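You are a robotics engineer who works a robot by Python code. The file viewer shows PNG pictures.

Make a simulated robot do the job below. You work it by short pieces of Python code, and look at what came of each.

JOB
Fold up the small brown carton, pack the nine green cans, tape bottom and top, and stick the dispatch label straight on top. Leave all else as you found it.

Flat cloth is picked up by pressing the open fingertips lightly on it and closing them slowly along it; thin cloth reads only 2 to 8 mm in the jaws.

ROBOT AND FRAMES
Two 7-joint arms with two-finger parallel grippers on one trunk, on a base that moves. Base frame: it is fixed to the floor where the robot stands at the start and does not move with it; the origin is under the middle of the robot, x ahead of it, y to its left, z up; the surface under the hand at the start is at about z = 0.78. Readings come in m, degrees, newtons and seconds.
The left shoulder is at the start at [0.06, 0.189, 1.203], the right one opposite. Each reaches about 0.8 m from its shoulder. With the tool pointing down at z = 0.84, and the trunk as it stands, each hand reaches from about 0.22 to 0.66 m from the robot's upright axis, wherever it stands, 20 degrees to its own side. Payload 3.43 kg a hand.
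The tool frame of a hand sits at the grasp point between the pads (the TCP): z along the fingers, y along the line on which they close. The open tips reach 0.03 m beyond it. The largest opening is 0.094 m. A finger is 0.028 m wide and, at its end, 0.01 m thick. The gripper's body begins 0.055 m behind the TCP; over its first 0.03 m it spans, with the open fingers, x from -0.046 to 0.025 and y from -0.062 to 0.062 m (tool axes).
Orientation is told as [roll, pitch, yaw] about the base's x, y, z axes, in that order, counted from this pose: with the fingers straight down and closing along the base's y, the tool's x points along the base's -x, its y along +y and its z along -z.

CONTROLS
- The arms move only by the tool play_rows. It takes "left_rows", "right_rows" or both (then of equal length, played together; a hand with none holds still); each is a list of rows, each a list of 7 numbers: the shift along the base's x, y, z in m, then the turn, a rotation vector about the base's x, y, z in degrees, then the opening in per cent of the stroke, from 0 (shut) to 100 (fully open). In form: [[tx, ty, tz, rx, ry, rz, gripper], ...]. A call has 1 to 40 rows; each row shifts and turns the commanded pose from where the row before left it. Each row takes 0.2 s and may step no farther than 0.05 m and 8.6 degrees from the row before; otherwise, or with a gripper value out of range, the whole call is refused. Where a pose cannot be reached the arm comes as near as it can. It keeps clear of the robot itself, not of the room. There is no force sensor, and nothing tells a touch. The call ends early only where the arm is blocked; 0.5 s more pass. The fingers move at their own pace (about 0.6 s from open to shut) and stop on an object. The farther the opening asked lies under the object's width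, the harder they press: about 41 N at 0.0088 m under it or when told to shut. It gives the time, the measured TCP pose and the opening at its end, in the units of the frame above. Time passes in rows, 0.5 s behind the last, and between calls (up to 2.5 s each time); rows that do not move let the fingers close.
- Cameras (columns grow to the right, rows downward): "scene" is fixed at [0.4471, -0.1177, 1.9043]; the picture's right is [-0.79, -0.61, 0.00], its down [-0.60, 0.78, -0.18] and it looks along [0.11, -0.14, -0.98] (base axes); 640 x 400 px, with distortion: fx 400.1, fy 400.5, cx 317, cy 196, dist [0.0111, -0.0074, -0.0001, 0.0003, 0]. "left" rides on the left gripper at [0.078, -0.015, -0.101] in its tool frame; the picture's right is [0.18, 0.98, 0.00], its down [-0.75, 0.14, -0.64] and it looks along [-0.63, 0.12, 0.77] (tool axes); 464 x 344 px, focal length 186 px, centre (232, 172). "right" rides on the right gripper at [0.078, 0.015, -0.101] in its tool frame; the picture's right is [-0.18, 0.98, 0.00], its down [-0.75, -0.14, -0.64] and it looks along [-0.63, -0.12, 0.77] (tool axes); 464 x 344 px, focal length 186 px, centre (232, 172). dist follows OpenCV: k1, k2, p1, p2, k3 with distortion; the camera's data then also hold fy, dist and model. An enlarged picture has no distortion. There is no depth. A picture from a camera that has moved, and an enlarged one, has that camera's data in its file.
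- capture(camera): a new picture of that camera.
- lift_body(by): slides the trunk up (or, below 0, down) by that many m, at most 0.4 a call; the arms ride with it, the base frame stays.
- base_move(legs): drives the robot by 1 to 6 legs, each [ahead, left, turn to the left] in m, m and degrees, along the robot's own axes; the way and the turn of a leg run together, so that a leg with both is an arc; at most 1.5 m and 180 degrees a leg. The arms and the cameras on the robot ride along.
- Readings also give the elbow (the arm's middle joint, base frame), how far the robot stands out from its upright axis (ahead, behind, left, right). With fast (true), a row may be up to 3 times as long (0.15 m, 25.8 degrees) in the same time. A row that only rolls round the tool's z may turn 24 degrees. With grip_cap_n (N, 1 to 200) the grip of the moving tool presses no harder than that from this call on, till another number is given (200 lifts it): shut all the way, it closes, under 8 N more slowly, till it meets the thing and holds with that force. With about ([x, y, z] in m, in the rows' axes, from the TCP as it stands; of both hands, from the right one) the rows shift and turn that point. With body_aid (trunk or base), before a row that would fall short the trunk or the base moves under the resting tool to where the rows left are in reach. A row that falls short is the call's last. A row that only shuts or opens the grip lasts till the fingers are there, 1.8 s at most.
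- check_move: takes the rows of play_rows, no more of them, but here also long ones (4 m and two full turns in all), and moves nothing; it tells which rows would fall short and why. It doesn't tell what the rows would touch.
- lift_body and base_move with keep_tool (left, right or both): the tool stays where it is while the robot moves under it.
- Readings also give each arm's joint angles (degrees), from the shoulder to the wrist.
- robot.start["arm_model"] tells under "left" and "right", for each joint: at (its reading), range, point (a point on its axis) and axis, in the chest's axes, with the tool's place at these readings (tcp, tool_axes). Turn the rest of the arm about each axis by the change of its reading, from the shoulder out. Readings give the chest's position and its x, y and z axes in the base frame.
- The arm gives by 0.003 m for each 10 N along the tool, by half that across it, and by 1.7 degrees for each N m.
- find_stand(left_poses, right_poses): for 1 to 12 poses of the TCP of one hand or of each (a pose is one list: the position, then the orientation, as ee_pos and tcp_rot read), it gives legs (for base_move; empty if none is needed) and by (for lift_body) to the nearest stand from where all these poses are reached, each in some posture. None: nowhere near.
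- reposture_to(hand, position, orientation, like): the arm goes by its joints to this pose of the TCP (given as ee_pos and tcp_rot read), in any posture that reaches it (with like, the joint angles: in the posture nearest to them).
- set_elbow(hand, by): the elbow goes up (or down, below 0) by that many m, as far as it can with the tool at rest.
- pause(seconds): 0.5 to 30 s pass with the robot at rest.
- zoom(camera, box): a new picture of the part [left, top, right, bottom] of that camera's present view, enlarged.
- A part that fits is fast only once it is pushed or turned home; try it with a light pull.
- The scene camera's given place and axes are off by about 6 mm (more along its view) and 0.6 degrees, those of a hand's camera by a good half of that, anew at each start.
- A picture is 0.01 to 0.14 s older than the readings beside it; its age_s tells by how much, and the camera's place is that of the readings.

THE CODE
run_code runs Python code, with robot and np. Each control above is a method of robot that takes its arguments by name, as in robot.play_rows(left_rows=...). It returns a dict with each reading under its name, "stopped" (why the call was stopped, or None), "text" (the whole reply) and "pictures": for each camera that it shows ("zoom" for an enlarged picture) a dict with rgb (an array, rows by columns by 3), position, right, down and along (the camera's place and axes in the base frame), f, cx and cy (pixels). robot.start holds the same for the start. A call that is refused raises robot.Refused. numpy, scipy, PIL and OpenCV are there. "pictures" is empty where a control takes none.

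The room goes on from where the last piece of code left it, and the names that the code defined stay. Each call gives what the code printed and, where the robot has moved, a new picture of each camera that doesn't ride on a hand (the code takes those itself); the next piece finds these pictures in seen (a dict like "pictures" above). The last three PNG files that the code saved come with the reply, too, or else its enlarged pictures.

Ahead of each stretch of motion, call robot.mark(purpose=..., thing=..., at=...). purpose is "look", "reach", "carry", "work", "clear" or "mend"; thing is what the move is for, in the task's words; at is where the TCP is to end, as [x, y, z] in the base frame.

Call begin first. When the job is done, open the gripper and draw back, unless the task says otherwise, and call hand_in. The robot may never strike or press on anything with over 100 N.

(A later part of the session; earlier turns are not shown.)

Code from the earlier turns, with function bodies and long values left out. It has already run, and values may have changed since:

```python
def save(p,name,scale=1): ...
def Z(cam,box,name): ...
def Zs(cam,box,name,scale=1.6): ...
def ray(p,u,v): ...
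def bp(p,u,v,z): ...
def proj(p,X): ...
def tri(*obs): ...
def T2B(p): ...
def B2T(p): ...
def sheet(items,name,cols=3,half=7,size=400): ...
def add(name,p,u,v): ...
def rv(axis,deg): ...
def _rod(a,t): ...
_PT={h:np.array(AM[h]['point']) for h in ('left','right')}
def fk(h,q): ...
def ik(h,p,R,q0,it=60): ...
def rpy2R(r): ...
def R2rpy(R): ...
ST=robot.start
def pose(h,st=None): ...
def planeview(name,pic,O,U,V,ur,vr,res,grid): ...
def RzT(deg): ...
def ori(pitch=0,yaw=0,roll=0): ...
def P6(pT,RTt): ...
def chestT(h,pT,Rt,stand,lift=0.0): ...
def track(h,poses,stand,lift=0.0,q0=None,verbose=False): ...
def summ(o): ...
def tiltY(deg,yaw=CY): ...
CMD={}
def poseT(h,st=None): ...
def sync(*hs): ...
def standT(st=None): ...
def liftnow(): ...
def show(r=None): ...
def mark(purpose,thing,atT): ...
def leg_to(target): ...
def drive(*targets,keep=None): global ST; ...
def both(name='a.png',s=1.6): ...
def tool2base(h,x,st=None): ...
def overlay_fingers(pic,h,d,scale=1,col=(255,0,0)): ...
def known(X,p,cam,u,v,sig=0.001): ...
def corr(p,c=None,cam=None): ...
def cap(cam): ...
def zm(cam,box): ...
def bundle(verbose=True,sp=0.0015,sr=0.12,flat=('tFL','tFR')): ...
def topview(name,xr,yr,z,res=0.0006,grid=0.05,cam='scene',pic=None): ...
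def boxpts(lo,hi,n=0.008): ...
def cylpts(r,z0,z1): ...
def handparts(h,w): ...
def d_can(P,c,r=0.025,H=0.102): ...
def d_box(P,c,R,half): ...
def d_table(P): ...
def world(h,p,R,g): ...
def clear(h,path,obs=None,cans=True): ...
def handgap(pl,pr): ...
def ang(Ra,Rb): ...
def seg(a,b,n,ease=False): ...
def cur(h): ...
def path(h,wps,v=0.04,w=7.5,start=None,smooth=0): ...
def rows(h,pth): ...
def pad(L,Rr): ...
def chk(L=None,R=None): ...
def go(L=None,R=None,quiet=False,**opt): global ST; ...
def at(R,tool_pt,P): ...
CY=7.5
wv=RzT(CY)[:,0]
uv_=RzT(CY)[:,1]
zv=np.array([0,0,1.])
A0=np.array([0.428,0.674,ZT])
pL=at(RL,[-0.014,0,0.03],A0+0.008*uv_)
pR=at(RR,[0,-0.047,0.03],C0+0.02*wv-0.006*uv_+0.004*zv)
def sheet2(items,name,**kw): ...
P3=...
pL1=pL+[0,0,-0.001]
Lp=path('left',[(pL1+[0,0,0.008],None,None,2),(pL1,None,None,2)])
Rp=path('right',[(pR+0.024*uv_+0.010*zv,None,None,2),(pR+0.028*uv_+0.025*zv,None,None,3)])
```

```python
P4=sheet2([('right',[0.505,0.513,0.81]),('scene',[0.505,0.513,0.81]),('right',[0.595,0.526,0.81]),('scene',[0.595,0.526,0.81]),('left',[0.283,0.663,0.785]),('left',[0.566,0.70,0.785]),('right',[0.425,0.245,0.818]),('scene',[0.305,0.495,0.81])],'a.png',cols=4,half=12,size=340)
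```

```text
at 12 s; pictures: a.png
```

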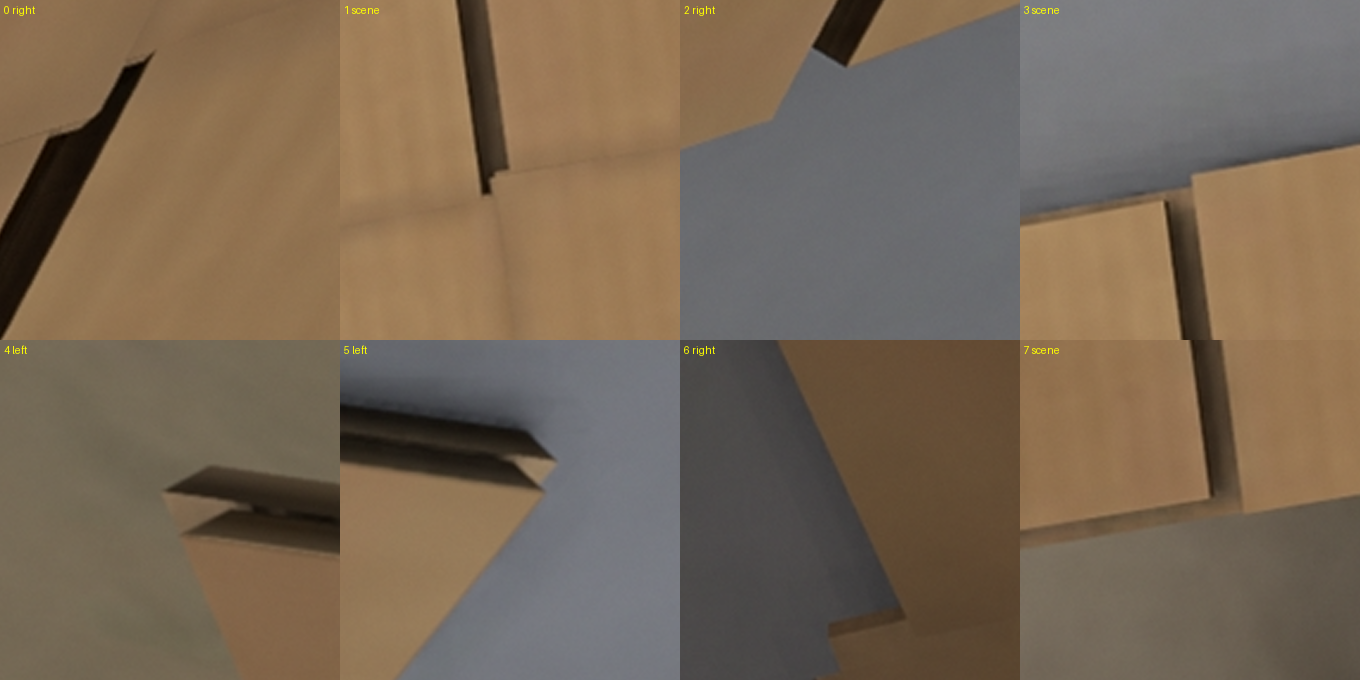

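```python
def T3(pics,*l):
    X,r=tri(*[(corr(pics[i]),u,v) for i,u,v in l]); return B2T(X),r
print(T3(P4,(0,48,136),(1,509,168)),T3(P4,(0,154,50),(1,482,195)),T3(P4,(2,772,120),(3,1192,175)),T3(P4,(2,847,68),(3,1164,201)))
```

```text
(array([0.5064, 0.5152, 0.8008]), [0.0001, 0.0001]) (array([0.5011, 0.5206, 0.8002]), [0.0002, 0.0002]) (array([0.5959, 0.5273, 0.8017]), [0.0004, 0.0004]) (array([0.5909, 0.5329, 0.8012]), [0.0005, 0.0005])
at 12 s; pictures: none, as the robot has not moved
```

```python
def ikall(h,p,R):
    """analytic-ish: best joint margin over forearm pitch, per wrist branch. chest frame."""
    res={}
    Wp=p-R[:,2]*0.205; sh=_PT[h][1]; az=np.degrees(np.arctan2(Wp[1]-sh[1],Wp[0]-sh[0])); sg=1 if h=='left' else -1
    for br in ('P','N'):
        best=(-1,None)
        for q2,q3,q4 in ((30,25,95),(60,40,70),(10,70,110)):
            q=np.array([sg*az,q2,q3,q4,0,20 if br=='P' else -40,0.])
            for q5 in (0,100,-100):
                for q7 in (0,120,-120):
                    q[4]=q5;q[6]=q7
                    s,e,m=ik(h,p,R,q,it=30)
                    if e<1e-3 and (s[5]>0)==(br=='P') and m>best[0]: best=(m,s)
                if best[0]>15: break
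            if best[0]>15: break
        res[br]=best
    return res
def dense(wps,n=6):
    out=[(np.array(wps[0][0],float),wps[0][1],0)]
    for b in wps[1:]: out+=seg(out[-1],(np.array(b[0],float),b[1],0),n)
    return [(o[0],o[1]) for o in out]
A1=A0+0.012*uv_-0.02*wv
def cpt(s,w,z,A=None): return (A1 if A is None else A)-s*uv_+w*wv+np.array([0,0,z])
Lw=[(cpt(0,0,0.037),ori(12,CY-90)),(cpt(-0.03,0,0.04),ori(45,CY-90))]
Rw=[(cpt(0.285,-0.175,0.05),ori(80,CY,-90))]+[(cpt(0.105+0.18*np.cos(t),-0.12,0.018+0.18*np.sin(t)),ori(80,CY,-90)) for t in np.radians([0,45,90,110])]
Lg=[(cpt(0,-0.2,0.1),ori(75,CY)),(cpt(0,-0.12,0.09),ori(75,CY))]
for st in [(-0.15,0.47,0),(-0.15,0.47,-20),(-0.2,0.47,-20),(-0.2,0.5,-30),(-0.25,0.5,-30),(-0.2,0.47,-10)]:
  for lf in (0,-0.08):
    print(st,lf,'Lstop',summ(track('left',dense(Lw),st,lf,[5,60,23,73,0,21,-86])),'| R',summ(track('right',dense(Rw),st,lf,[0,45,60,80,0,-85,-90])),'| Lg',summ(track('left',dense(Lg),st,lf,[0,45,60,80,0,-85,0])))
```

```text
(-0.15, 0.47, 0) 0 Lstop err 0.025 margin 0 | R err 0.000 margin 17 | Lg err 0.000 margin 10
(-0.15, 0.47, 0) -0.08 Lstop err 0.029 margin 0 | R err 0.000 margin 15 | Lg err 0.000 margin 11
(-0.15, 0.47, -20) 0 Lstop err 0.011 margin 0 | R err 0.000 margin 26 | Lg err 0.000 margin 0
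(-0.15, 0.47, -20) -0.08 Lstop err 0.018 margin 0 | R err 0.000 margin 26 | Lg err 0.000 margin 0
(-0.2, 0.47, -20) 0 Lstop err 0.026 margin 0 | R err 0.000 margin 34 | Lg err 0.000 margin 5
(-0.2, 0.47, -20) -0.08 Lstop err 0.031 margin 0 | R err 0.000 margin 33 | Lg err 0.000 margin 7
(-0.2, 0.5, -30) 0 Lstop err 0.016 margin 0 | R err 0.000 margin 38 | Lg err 0.000 margin 2
(-0.2, 0.5, -30) -0.08 Lstop err 0.025 margin 0 | R err 0.000 margin 38 | Lg err 0.000 margin 3
(-0.25, 0.5, -30) 0 Lstop err 0.043 margin 0 | R err 0.000 margin 32 | Lg err 0.000 margin 9
(-0.25, 0.5, -30) -0.08 Lstop err 0.045 margin 0 | R err 0.000 margin 44 | Lg err 0.000 margin 11
(-0.2, 0.47, -10) 0 Lstop err 0.041 margin 0 | R err 0.000 margin 28 | Lg err 0.000 margin 11
(-0.2, 0.47, -10) -0.08 Lstop err 0.043 margin 0 | R err 0.000 margin 28 | Lg err 0.000 margin 13
at 12 s; pictures: none, as the robot has not moved
```

```python
def pitchW(deg): return rv(uv_,-deg)
def Lstop(th,A=None):
    t=np.radians(max(th,15)); f=np.clip((th-15)/75,0,1)
    R=pitchW(25*np.clip((th-30)/50,0,1))@ori(15+25*f,CY-90)
    r=0.016+0.008*f
    K=cpt(0.002+r*np.cos(t)-0.003*np.sin(t),-0.035,0.005+r*np.sin(t)+0.003*np.cos(t),A)
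    return at(R,[-0.014,-0.035,0.03],K),R
Lw=[Lstop(t) for t in range(0,111,10)]
for st in [(-0.14,0.47,0),(-0.16,0.47,-5),(-0.16,0.47,-10),(-0.18,0.47,-10)]:
    print(st,'Lstop',summ(track('left',Lw,st,0,[5,60,23,73,0,21,-86])),'| R',summ(track('right',dense(Rw),st,0,[0,45,60,80,0,-85,-90])),'| Lg',summ(track('left',dense(Lg),st,0,[0,45,60,80,0,-85,0])))
mark('carry','small brown carton',pR-0.02*wv+0.012*uv_)
d=-0.02*wv
Lp=path('left',[(pL1+[0,0,0.003]+0.2*d,None,None,1),(pL1+[0,0,0.003]+d,None,None,4),(None,None,None,1),(pL1+[0,0,0.03]+d,None,None,3)])
Rp=path('right',[(pR+0.025*uv_+0.021*zv+0.2*d,None,None,1),(pR+0.019*uv_+0.003*zv+d,None,None,4),(pR+0.010*uv_+0.003*zv+d,None,None,1),(pR+0.008*uv_+0.05*zv+d,None,None,2),(pR+0.02*uv_+0.09*zv+2*d,None,None,1)])
print(clear('right',Rp))
go(Lp,Rp)
topview('b.png',(0.24,0.66),(0.12,0.80),0.79,res=0.0006,grid=0.02);
```

```text
(-0.14, 0.47, 0) Lstop err 0.000 margin 4 | R err 0.000 margin 16 | Lg err 0.000 margin 9
(-0.16, 0.47, -5) Lstop err 0.000 margin 4 | R err 0.000 margin 20 | Lg err 0.000 margin 8
(-0.16, 0.47, -10) Lstop err 0.000 margin 3 | R err 0.000 margin 22 | Lg err 0.000 margin 5
(-0.18, 0.47, -10) Lstop err 0.000 margin 3 | R err 0.000 margin 25 | Lg err 0.000 margin 8
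{('fin', 'table'): (0.0049, 4), ('body', 'cana'): (0.0041, 5), ('fin', 'cana'): (0.0096, 5)}
t 13.9 stopped None stand [-0.0668  0.4686  0.3   ] lift -0.000
L [0.4063 0.6929 0.8366] dev mm [ 1.  -0.3 -0.4] deg [ 0.  -0.1 -0.1] w 0.0601 q [  4  54  26  81   0  19 -87]
R [0.4567 0.2854 0.9112] dev mm [-2.4  0.7  0.1] deg [-0.2  0.1  0.3] w 0.094 q [  5  51  22  73  19  39 -27]
at 14 s; pictures: scene, b.png
```

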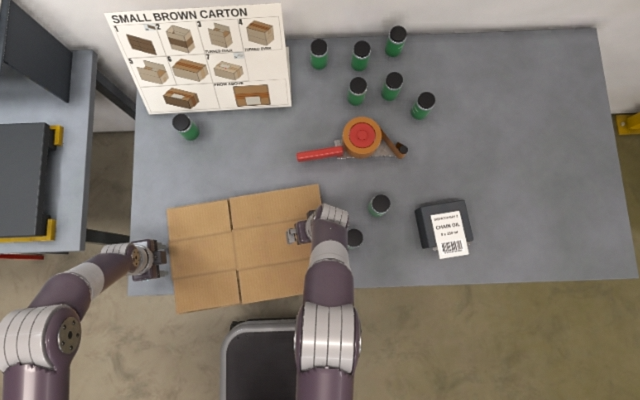

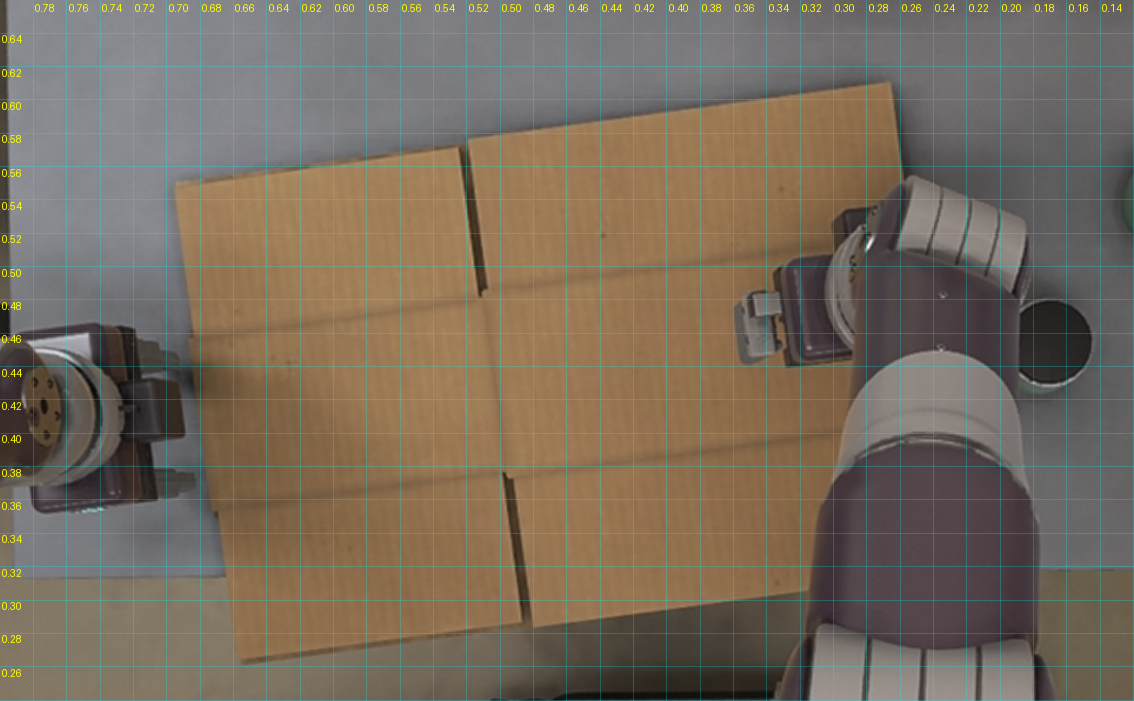

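```python
ZT=0.7795
mark('reach','small brown carton',[0.37,0.285,0.91])
drive((-0.155,0.47,0.3),keep='left')
CY=7.7; wv=RzT(CY)[:,0]; uv_=RzT(CY)[:,1]
A1=np.array([0.406,0.680,ZT])
Rg=ori(80,CY,-90)
tipR=lambda g:[0,0.047*g/100,0.03]     # pad edge of the lower finger
pre=at(Rg,tipR(50),cpt(0.287,-0.147-0.03,0.004))
print(pre,Rg)
Rp=path('right',[([0.30,0.29,0.95],ori(22,0,-25),80),([0.25,0.30,0.91],ori(55,2,-60),60),(pre,Rg,50)],smooth=1)
print(len(Rp),clear('right',Rp)); chk(None,Rp)
o=track('right',[(p,R) for p,R,g in Rp],standT(),liftnow(),ST['right_joint angles'],verbose=True)
```

```text
t 16.4 stopped None stand [-0.1557  0.4712  0.5   ] lift 0.001
L [0.406  0.6942 0.8363] dev mm [0. 0. 0.] deg [0. 0. 0.] w 0.0601 q [  3  70  14  59   0  37 -86]
R [0.3695 0.2877 0.9118] dev mm [0. 0. 0.] deg [0. 0. 0.] w 0.094 q [  5  51  22  73  19  39 -27]
[0.2438 0.3685 0.8119] [[ 0.134  -0.1721  0.9759]
 [-0.991  -0.0233  0.132 ]
 [-0.     -0.9848 -0.1736]]
18 {}
check(18/1): every row is in reach
   [  4.  46.  24.  79.  18.  30. -31.] 0.0 25.3
   [  3.  39.  28.  87.  19.  20. -35.] 0.0 34.8
   [  2.  33.  32.  92.  22.  11. -41.] 0.0 43.9
   [  1.  23.  44.  93.  29.   4. -50.] 0.0 41.5
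   [ -1.  10.  62.  86.  32.  -1. -56.] 0.0 28.1
   [ -2.  11.  59.  94.  10. -12. -38.] 0.0 29.4
   [ -3.  16.  54. 102.   8. -24. -40.] 0.0 34.4
   [ -3.  17.  57. 104.   7. -34. -44.] 0.0 35.2
   [ -4.  19.  59. 105.   6. -44. -47.] 0.0 35.7
   [ -4.  21.  62. 105.   5. -54. -51.] 0.0 32.8
   [ -4.  24.  65. 104.   3. -64. -55.] 0.0 29.8
   [ -4.  28.  68. 102.   2. -73. -59.] 0.0 27.1
   [ -7.  34.  70.  97.   5. -80. -63.] 0.0 24.9
   [-11.  41.  72.  91.   8. -87. -67.] 0.0 23.5
   [-14.  48.  72.  84.  11. -92. -71.] 0.0 22.6
   [-17.  56.  73.  76.  13. -96. -75.] 0.0 19.3
   [-20.  63.  73.  68.  14. -99. -79.] 0.0 16.2
   [ -22.   70.   73.   59.   15. -101.  -84.] 0.0 14.1
at 16 s; pictures: scene
```

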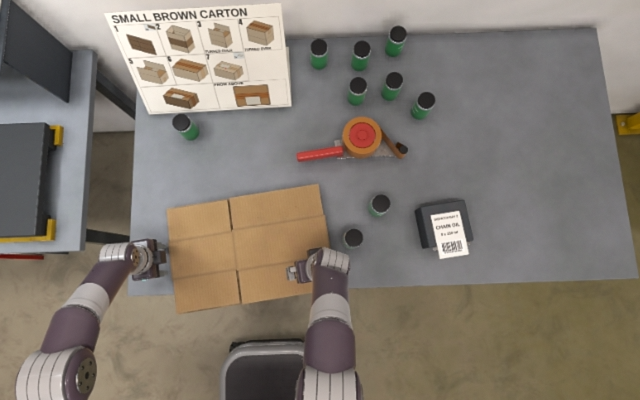

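```python
p0,R0_=Lstop(0); p0=p0+[0,0,-0.003]
Lp=path('left',[(p0+[0,0,0.012],R0_,None,8),(p0,None,None,4)])
print(clear('left',Lp))
mark('reach','small brown carton',pre)
go(Lp,Rp)
L2,R2=both()
p=zm('right',[120,60,340,220]); save(p,'b.png',2.5)
topview('c.png',(0.16,0.40),(0.24,0.56),0.79,res=0.0003,grid=0.01);
```

```text
{('fin', 'table'): (0.0018, 11)}
t 20.7 stopped None stand [-0.1557  0.4712  0.5   ] lift -0.004
L [0.4053 0.6834 0.8166] dev mm [-0.1 -1.2  2.7] deg [ 0.1  0.1 -0.1] w 0.06 q [   8   74   14   56   24   39 -110]
R [0.2435 0.3681 0.811 ] dev mm [-0.3 -0.4 -0.9] deg [-0.1  0.1  0.1] w 0.0465 q [-23  63  87  47  16 -96 -86]
at 21 s; pictures: scene, a.png, b.png, c.png
```

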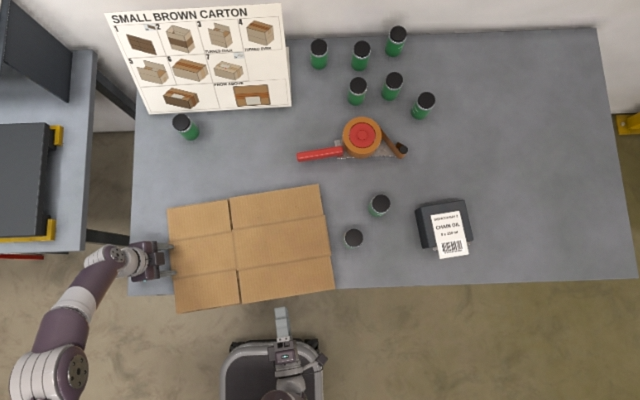

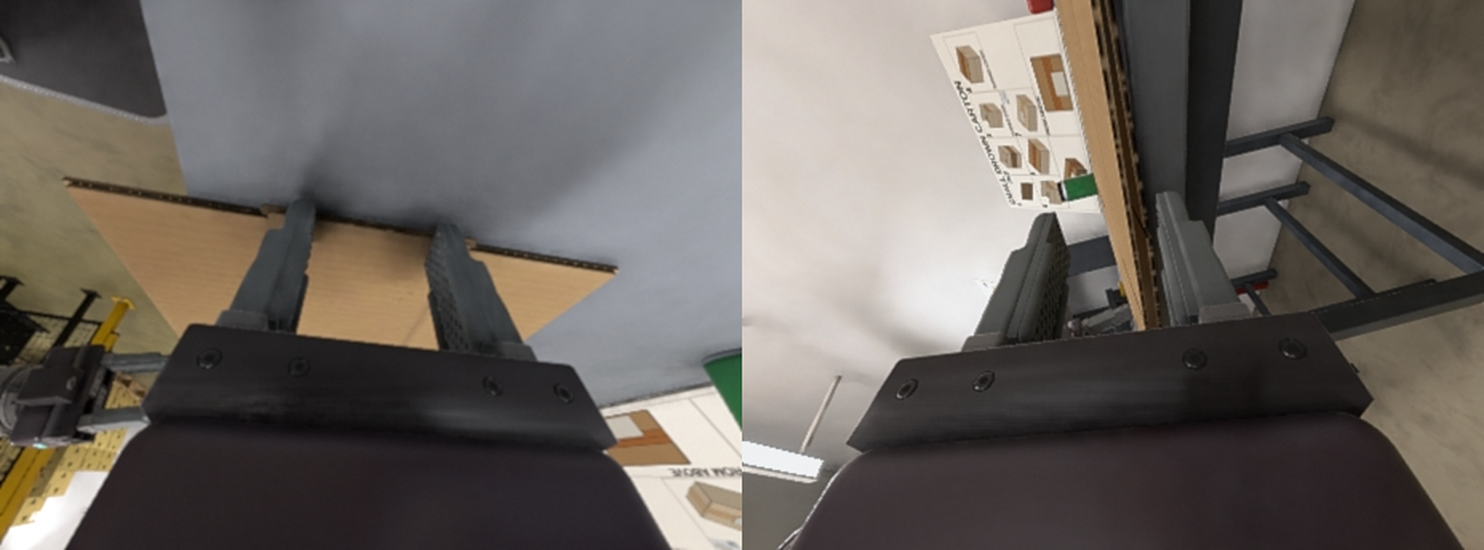

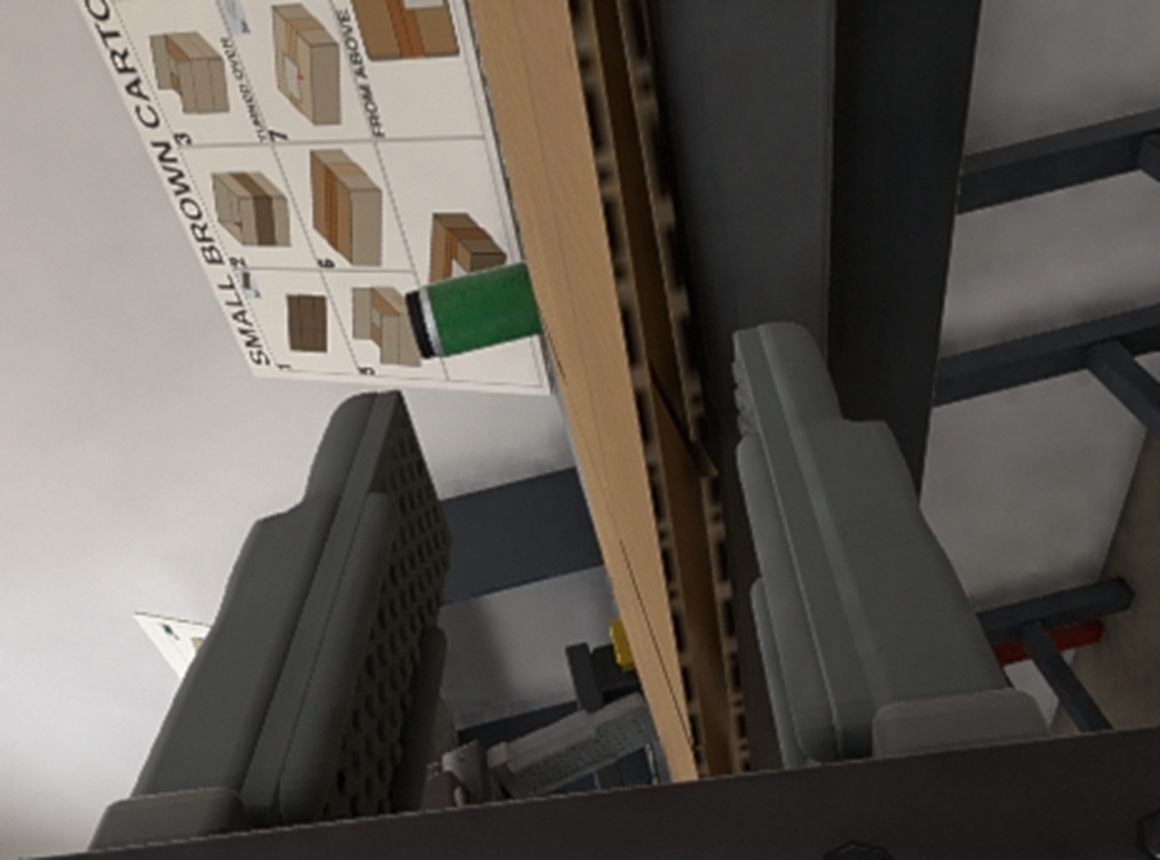

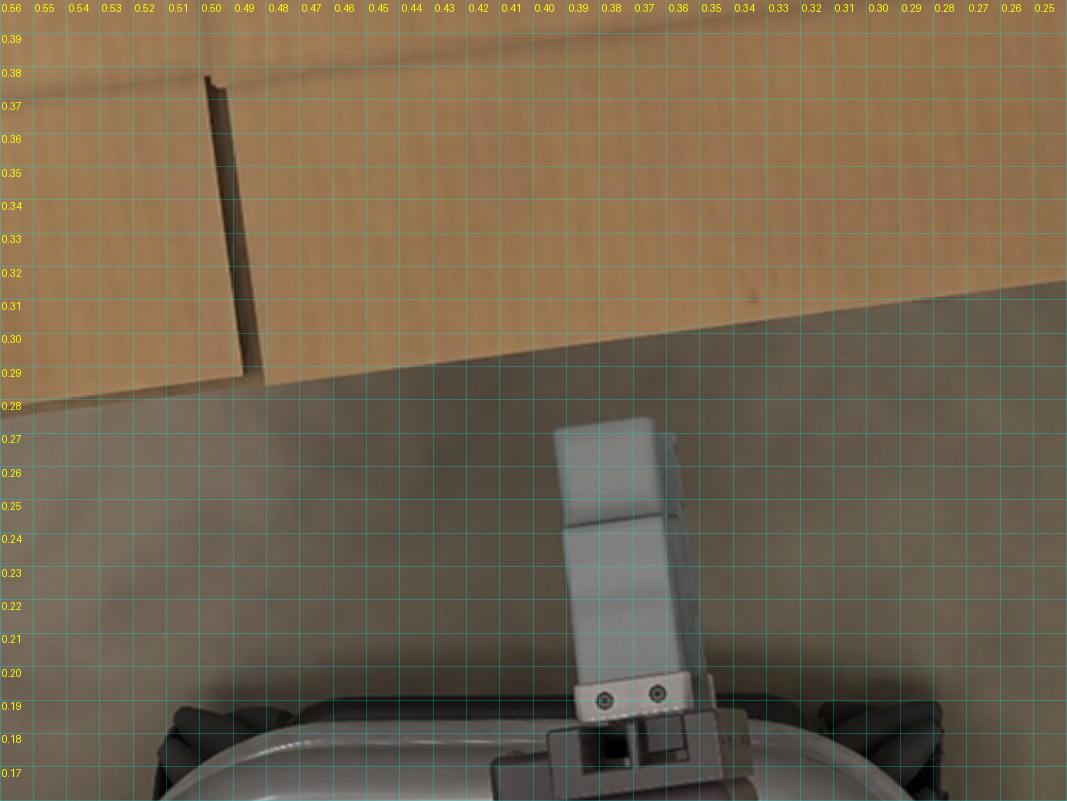

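```python
def pv(name,pic,O,U,V,ur,vr,res,grid): planeview(name,pic,T2B(O),T2B(U),T2B(V),ur,vr,res,grid)
pz=zm('right',[215,80,300,165])
pv('a.png',pz,cpt(0,-0.147,0)*[1,1,0],-uv_,zv,(0.24,0.33),(0.765,0.805),0.0001,0.005)
pv('b.png',pz,cpt(0,-0.177,0)*[1,1,0],-uv_,zv,(0.24,0.33),(0.765,0.805),0.0001,0.005)
```

```text
at 21 s; pictures: a.png, b.png
```

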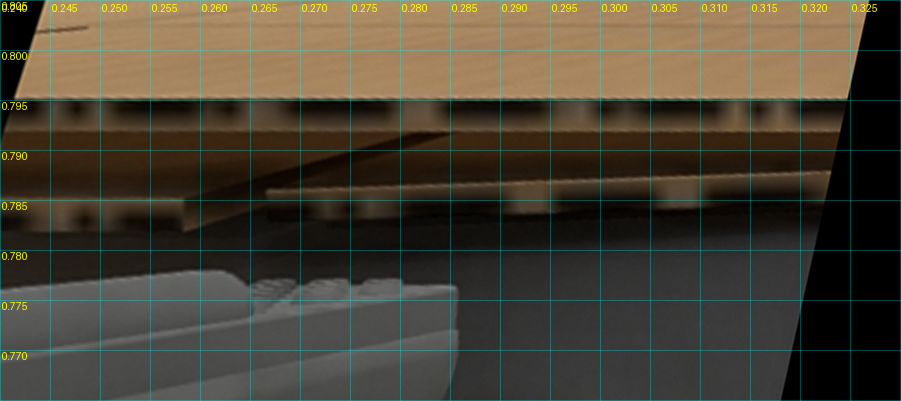

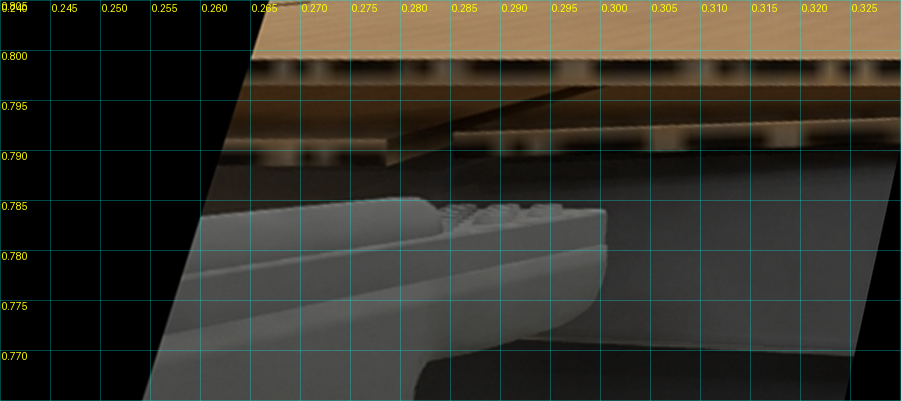

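```python
mark('work','small brown carton',pre+0.038*wv+0.016*zv)
Rp=path('right',[(pre+0.022*wv+0.0045*zv,None,None,2),(pre+0.0335*wv+0.0045*zv,None,None,2),(pre+0.0345*wv+0.010*zv,None,None,2),(pre+0.038*wv+0.016*zv,None,None,2)])
go(None,Rp)
pz=zm('right',[205,75,305,165]); save(pz,'a.png',2.5)
topview('c.png',(0.22,0.66),(0.2,0.76),0.79,res=0.0006,grid=0.02);
```

```text
t 22.6 stopped None stand [-0.1557  0.4712  0.5   ] lift -0.005
L [0.4056 0.6831 0.8166] dev mm [ 0.2 -1.4  2.7] deg [-0.   0.1  0.4] w 0.0599 q [   8   74   14   56   24   39 -110]
R [0.2819 0.3737 0.8264] dev mm [ 0.5  0.1 -1.5] deg [-0.2  0.2 -0.1] w 0.0468 q [-20  59  82  52  12 -92 -88]
at 23 s; pictures: scene, a.png, c.png
```

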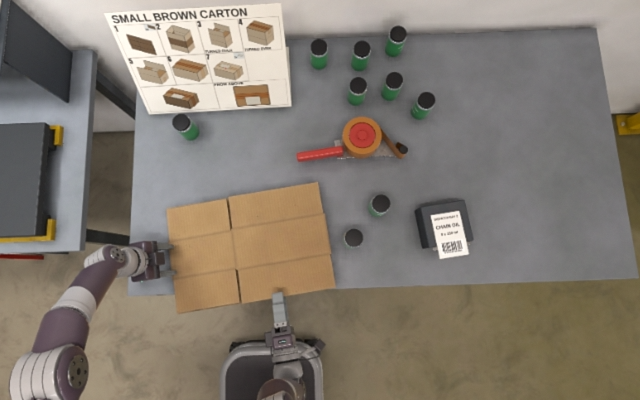

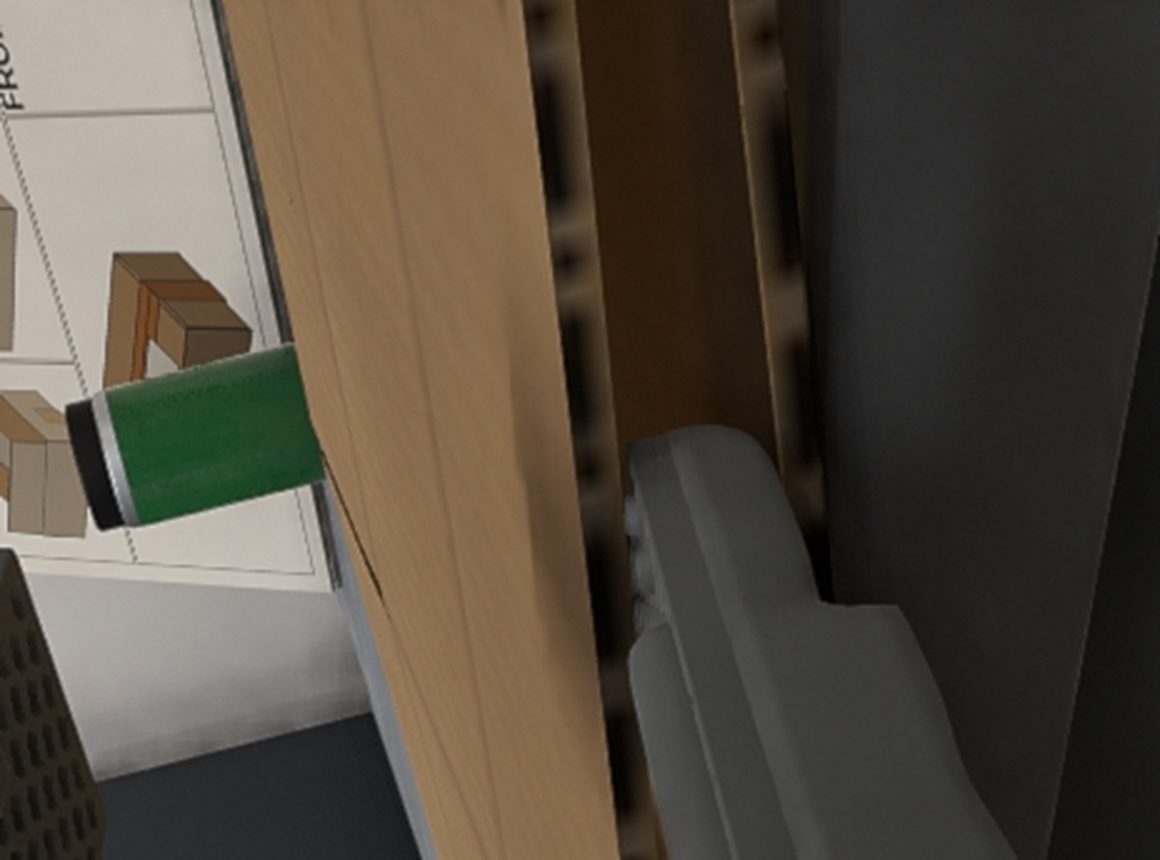

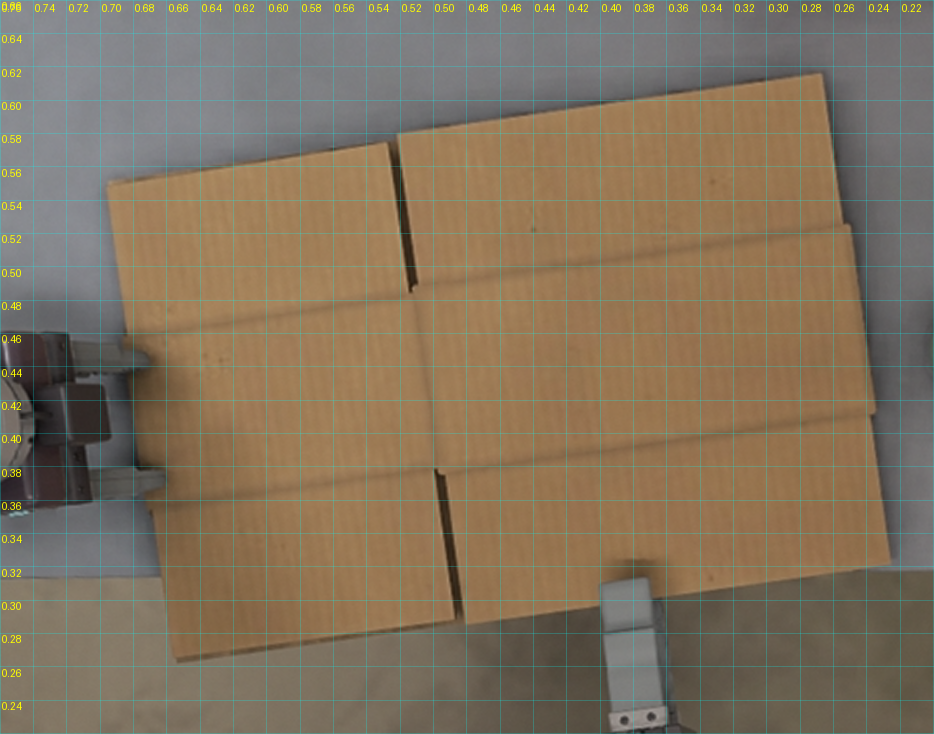

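```python
mark('reach','small brown carton',pre+0.09*wv+0.020*zv)
Rp=path('right',[(pre+0.046*wv+0.019*zv,None,None,1),(pre+0.09*wv+0.020*zv,None,None,4)])
print(clear('right',Rp))
go(None,Rp)
L2,R2=both()
topview('c.png',(0.22,0.66),(0.2,0.76),0.80,res=0.0006,grid=0.02);
```

```text
{('fin', 'table'): (0.0132, 0)}
t 24.0 stopped None stand [-0.1557  0.4712  0.5   ] lift -0.004
L [0.4063 0.6838 0.8162] dev mm [ 0.9 -0.7  2.3] deg [-0.  -0.4  0.2] w 0.0599 q [   8   73   14   56   25   38 -111]
R [0.3337 0.3819 0.8298] dev mm [ 0.7  1.3 -2.1] deg [-0.2  0.1 -0.1] w 0.0469 q [-17  60  76  49  10 -85 -89]
at 24 s; pictures: scene, a.png, c.png
```

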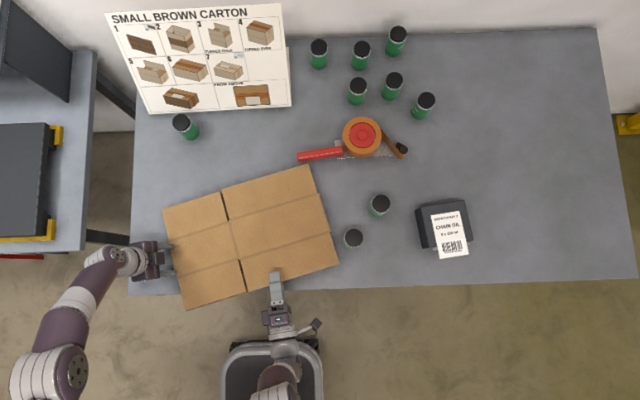

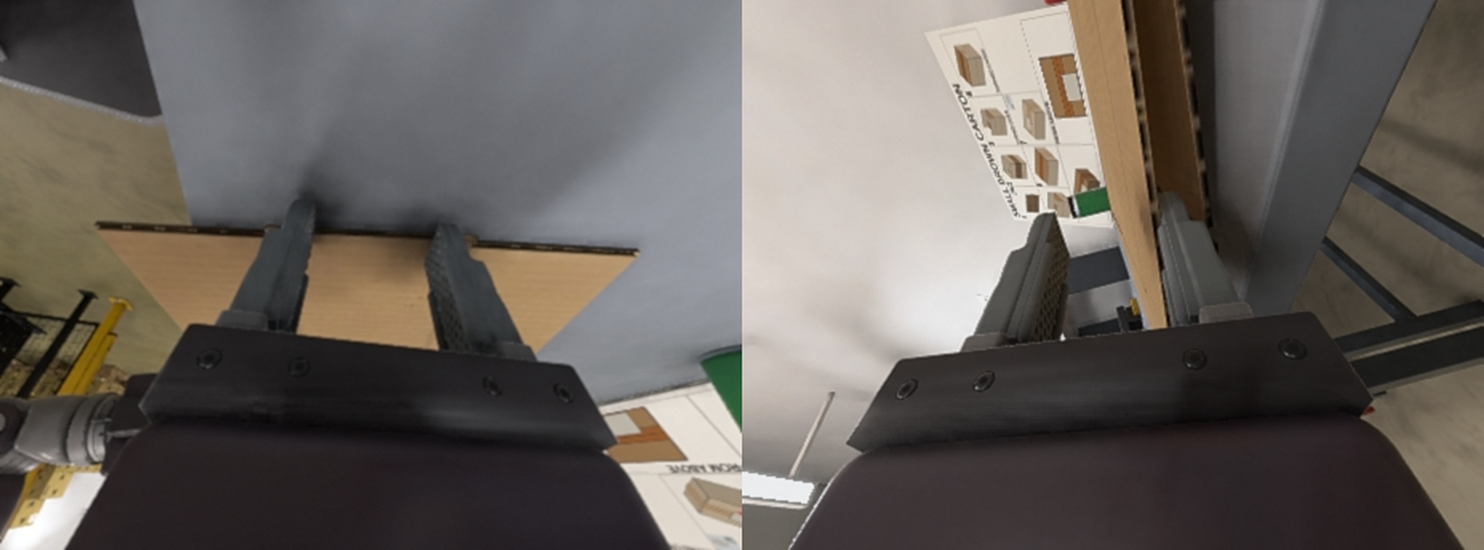

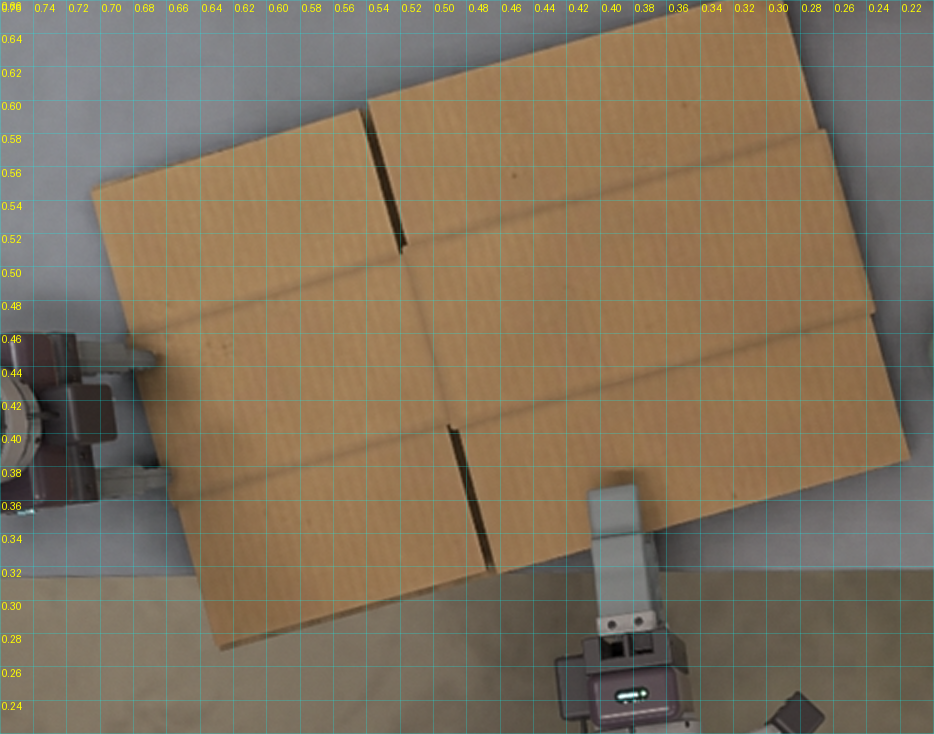

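```python
pz=zm('right',[215,90,325,200]); save(pz,'a.png',2.5)
topview('b.png',(0.60,0.74),(0.2,0.40),0.81,res=0.0002,grid=0.02);
pz=zm('left',[150,100,330,200]); save(pz,'c.png',2.5)
```

```text
at 24 s; pictures: a.png, b.png, c.png
```

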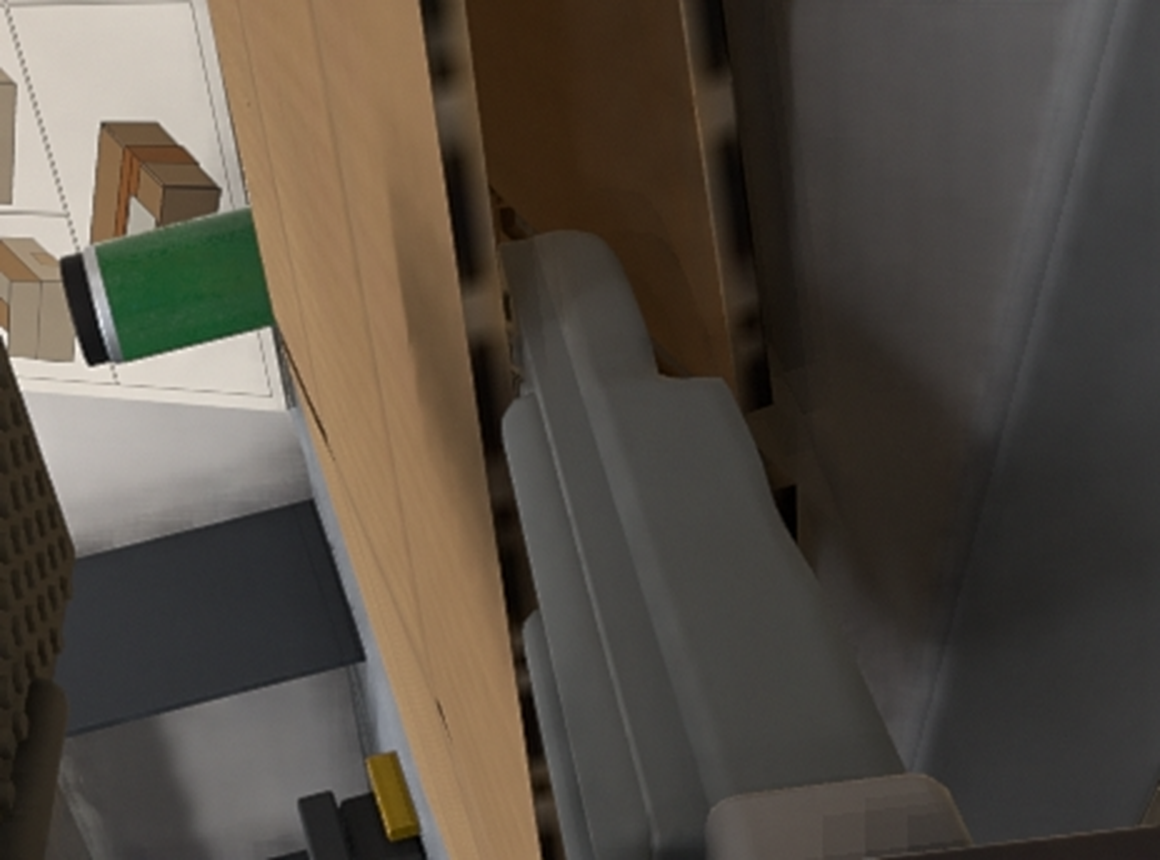

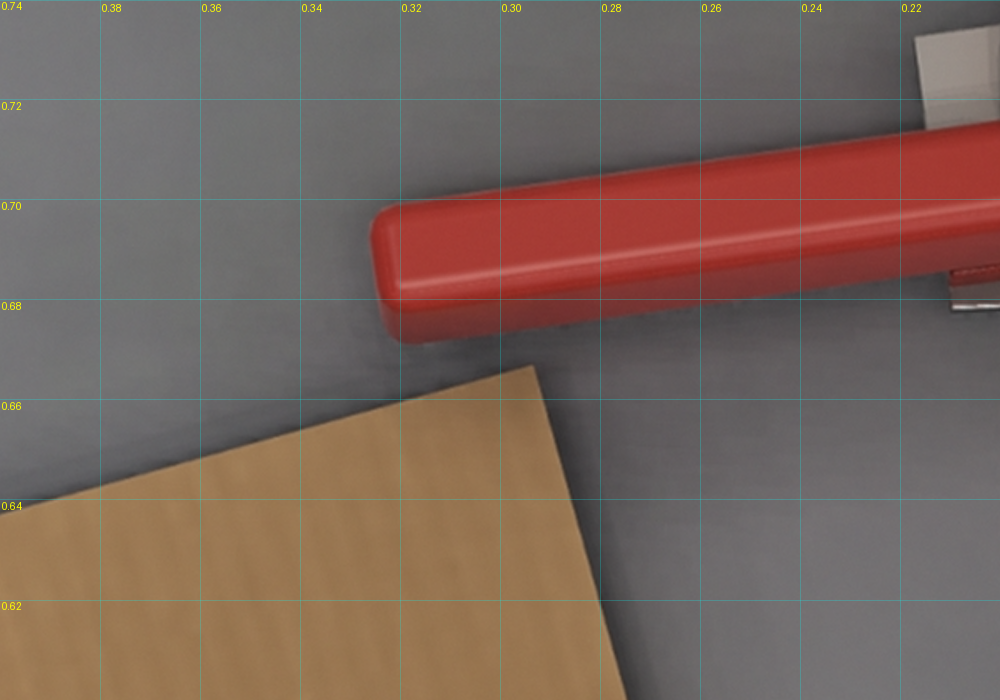

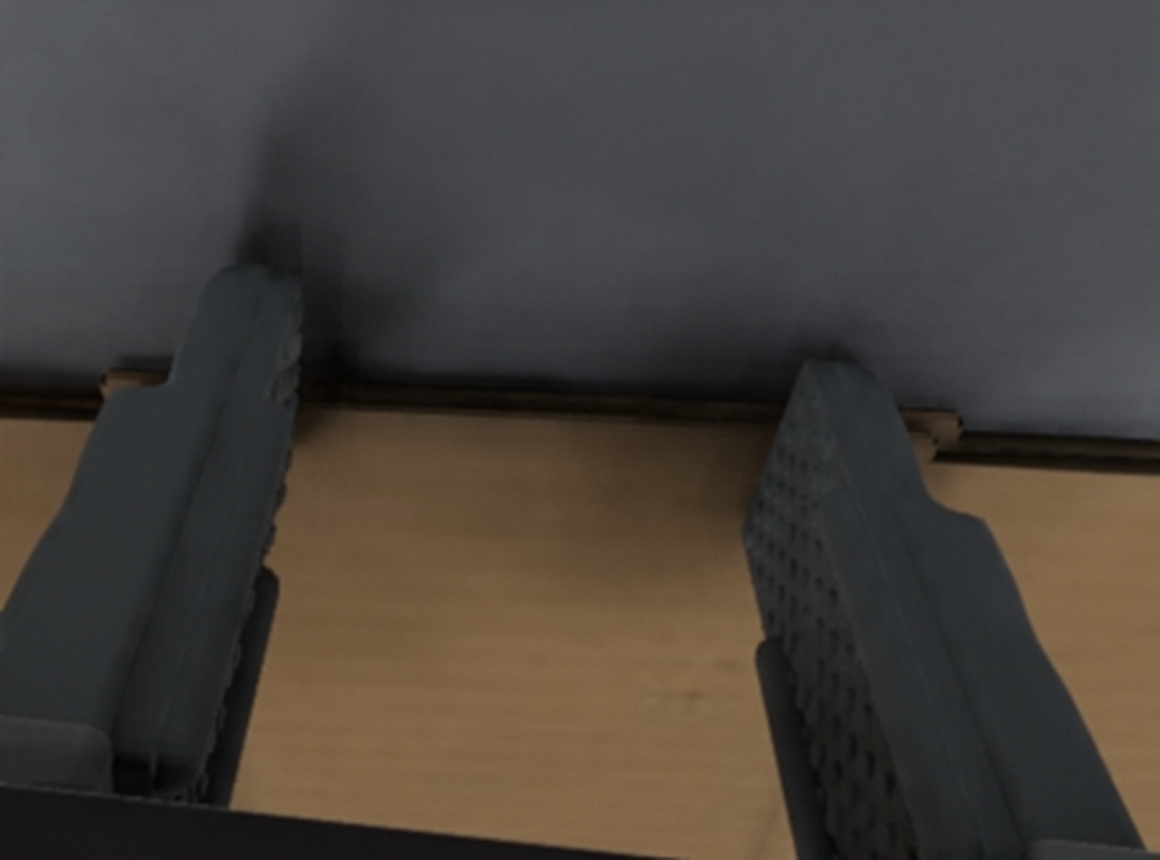

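```python
CY=15.2; wv=RzT(CY)[:,0]; uv_=RzT(CY)[:,1]
A1=np.array([0.4065,0.6745,ZT])
def ccoord(p): d=np.array(p)-A1; return np.array([-d@uv_,d@wv,d[2]])
pc,Rc=CMD['right']; K=pc+Rc@np.array([0,0.0235,0.012])
Rg=ori(87,CY,-90)
pg1=at(Rg,[0,0.0235,0.012],K)+0.004*uv_
print(ccoord(pc),ccoord(pg1),ccoord(CMD['left'][0]),ccoord(Lstop(15)[0]))
p0,R0_=Lstop(15); p0=p0+[0,0,-0.002]
Lp=path('left',[(p0,R0_,None,3)])
Rp=path('right',[(pg1,Rg,25,3),(None,None,0,2),(None,None,0,1)])
print(clear('right',Rp))
mark('reach','small brown carton',pg1)
go(Lp,Rp)
L2,R2=both()
topview('c.png',(0.22,0.72),(0.2,0.76),0.83,res=0.0006,grid=0.02);
```

```text
[ 0.2644 -0.148   0.0524] [ 0.2614 -0.1511  0.0512] [-0.01    0.0016  0.0344] [-0.0046  0.      0.0374]
{('fin', 'table'): (0.0167, 0)}
t 25.8 stopped None stand [-0.1557  0.4712  0.5   ] lift -0.004
L [0.4057 0.6786 0.8168] dev mm [ 0.4 -0.4  1.9] deg [0.1 0.2 0. ] w 0.0599 q [   7   72   16   59   26   35 -104]
R [0.3306 0.3834 0.83  ] dev mm [ 1.3  0.8 -0.7] deg [-0.   0.1 -0.1] w 0.0025 q [-11  67  75  44  -3 -92 -90]
at 26 s; pictures: scene, a.png, c.png
```

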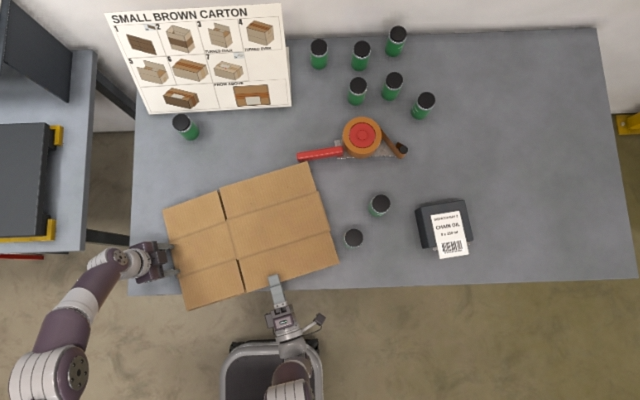

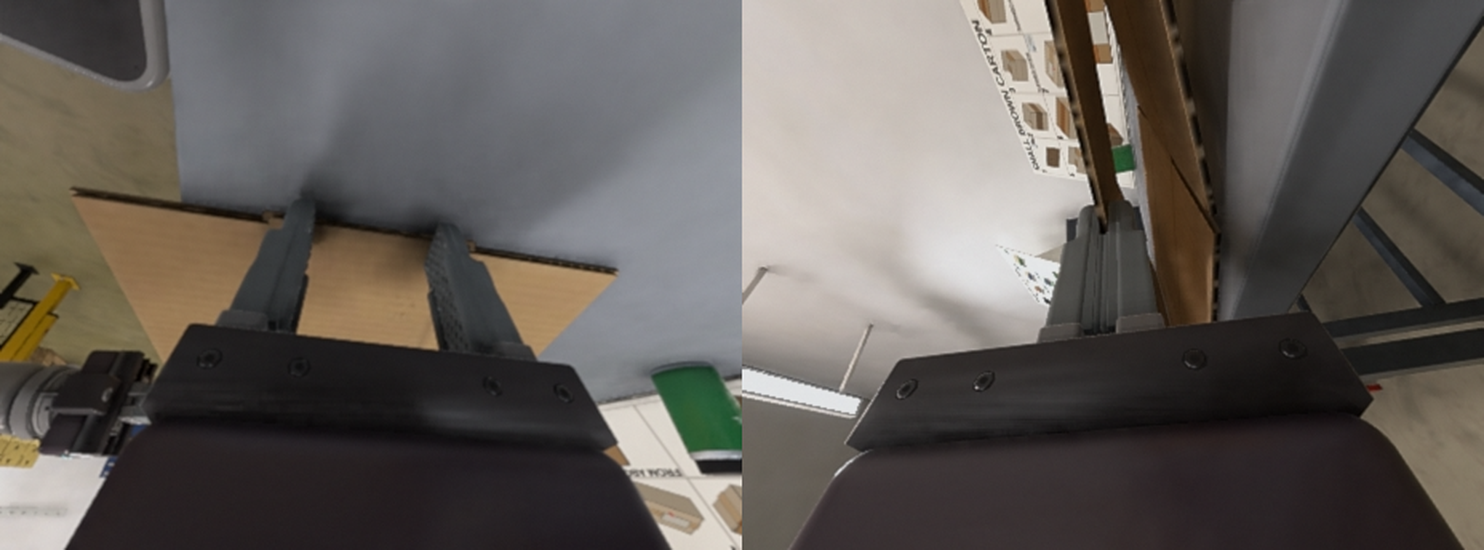

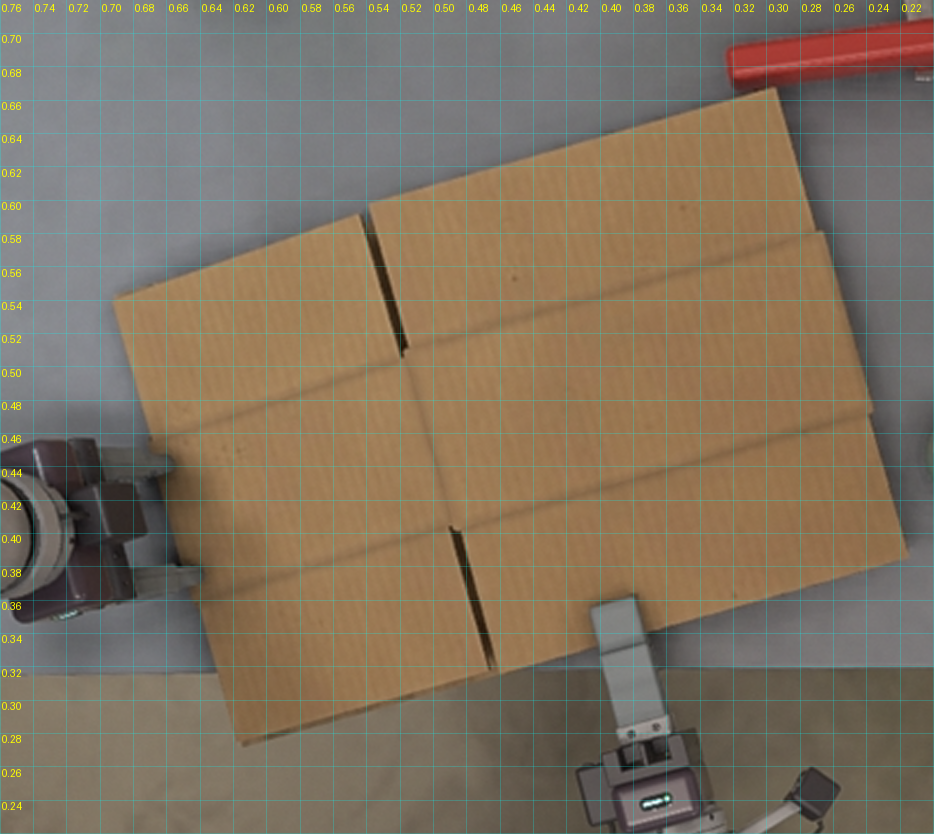

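```python
Wc=0.179; th0=np.radians(14.7); cg=ccoord(pg1)
def Rarc(th): t=np.radians(th); return cpt(cg[0]+Wc*(np.cos(t)-np.cos(th0)),cg[1],cg[2]+Wc*(np.sin(t)-np.sin(th0))),Rg
def Lst(th):
    p,R=Lstop(th); t=np.radians(th); return p-0.001*(zv*np.cos(t)+uv_*np.sin(t)),R
def d_wallAB(P,th):
    t=np.radians(th); e=-uv_*np.cos(t)+zv*np.sin(t); n=np.cross(e,wv)
    return d_box(P,cpt(0.002,0,0.003)+e*Wc/2,np.stack([e,wv,n],1),np.array([Wc/2,0.145,0.003]))
ths=[19,25,32,39,46,53,60]; ths2=[67,74,81,88,95,102,108,112]
Lp=[(*Lst(t),64) for t in ths+ths2]; Rp=[(*Rarc(t),0) for t in ths+ths2]
TT=ths+ths2
for i,t in enumerate(TT): print(t,clear('left',[Lp[i]],{'AB':lambda P,j:d_wallAB(P,t)}))
print(handgap(Lp,Rp)); chk(Lp,Rp)
mark('work','small brown carton',Rp[-1][0])
go(Lp[:7],Rp[:7])
L2,R2=both()
```

```text
19 {('fin', 'table'): (0.0044, 0), ('fin', 'AB'): (0.0009, 0)}
25 {('fin', 'table'): (0.0052, 0), ('fin', 'AB'): (0.0008, 0)}
32 {('fin', 'table'): (0.0062, 0), ('fin', 'AB'): (0.0006, 0)}
39 {('fin', 'table'): (0.0069, 0), ('fin', 'AB'): (0.0002, 0)}
46 {('fin', 'table'): (0.0077, 0), ('fin', 'AB'): (-0.0001, 0)}
53 {('fin', 'table'): (0.0085, 0), ('fin', 'AB'): (-0.0004, 0)}
60 {('fin', 'table'): (0.0092, 0), ('fin', 'AB'): (-0.0007, 0)}
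67 {('fin', 'table'): (0.0098, 0), ('fin', 'AB'): (-0.0008, 0)}
74 {('fin', 'table'): (0.0103, 0), ('fin', 'AB'): (-0.001, 0)}
81 {('fin', 'table'): (0.0107, 0), ('fin', 'AB'): (-0.001, 0)}
88 {('fin', 'table'): (0.0106, 0), ('fin', 'AB'): (-0.001, 0)}
95 {('fin', 'table'): (0.0103, 0), ('fin', 'AB'): (-0.0024, 0)}
102 {('fin', 'table'): (0.0096, 0), ('fin', 'AB'): (-0.0029, 0), ('body', 'AB'): (0.0182, 0)}
108 {('fin', 'table'): (0.0087, 0), ('fin', 'AB'): (-0.0029, 0), ('body', 'AB'): (0.005, 0)}
112 {('fin', 'table'): (0.008, 0), ('fin', 'AB'): (-0.0029, 0), ('body', 'AB'): (-0.0026, 0)}
(0.0898, 14)
check(15/1): every row is in reach
t 27.7 stopped None stand [-0.1557  0.4712  0.5   ] lift -0.004
L [0.3952 0.69   0.8315] dev mm [-1.1  1.2  0.6] deg [ 0.5 -0.   0.1] w 0.06 q [  15   56   40   58   72   31 -160]
R [0.3096 0.4623 0.9411] dev mm [ 2.3 -1.   0.8] deg [ 0.  -0.4 -0.5] w 0.0025 q [-32  35  82  65  18 -90 -89]
at 28 s; pictures: scene, a.png
```

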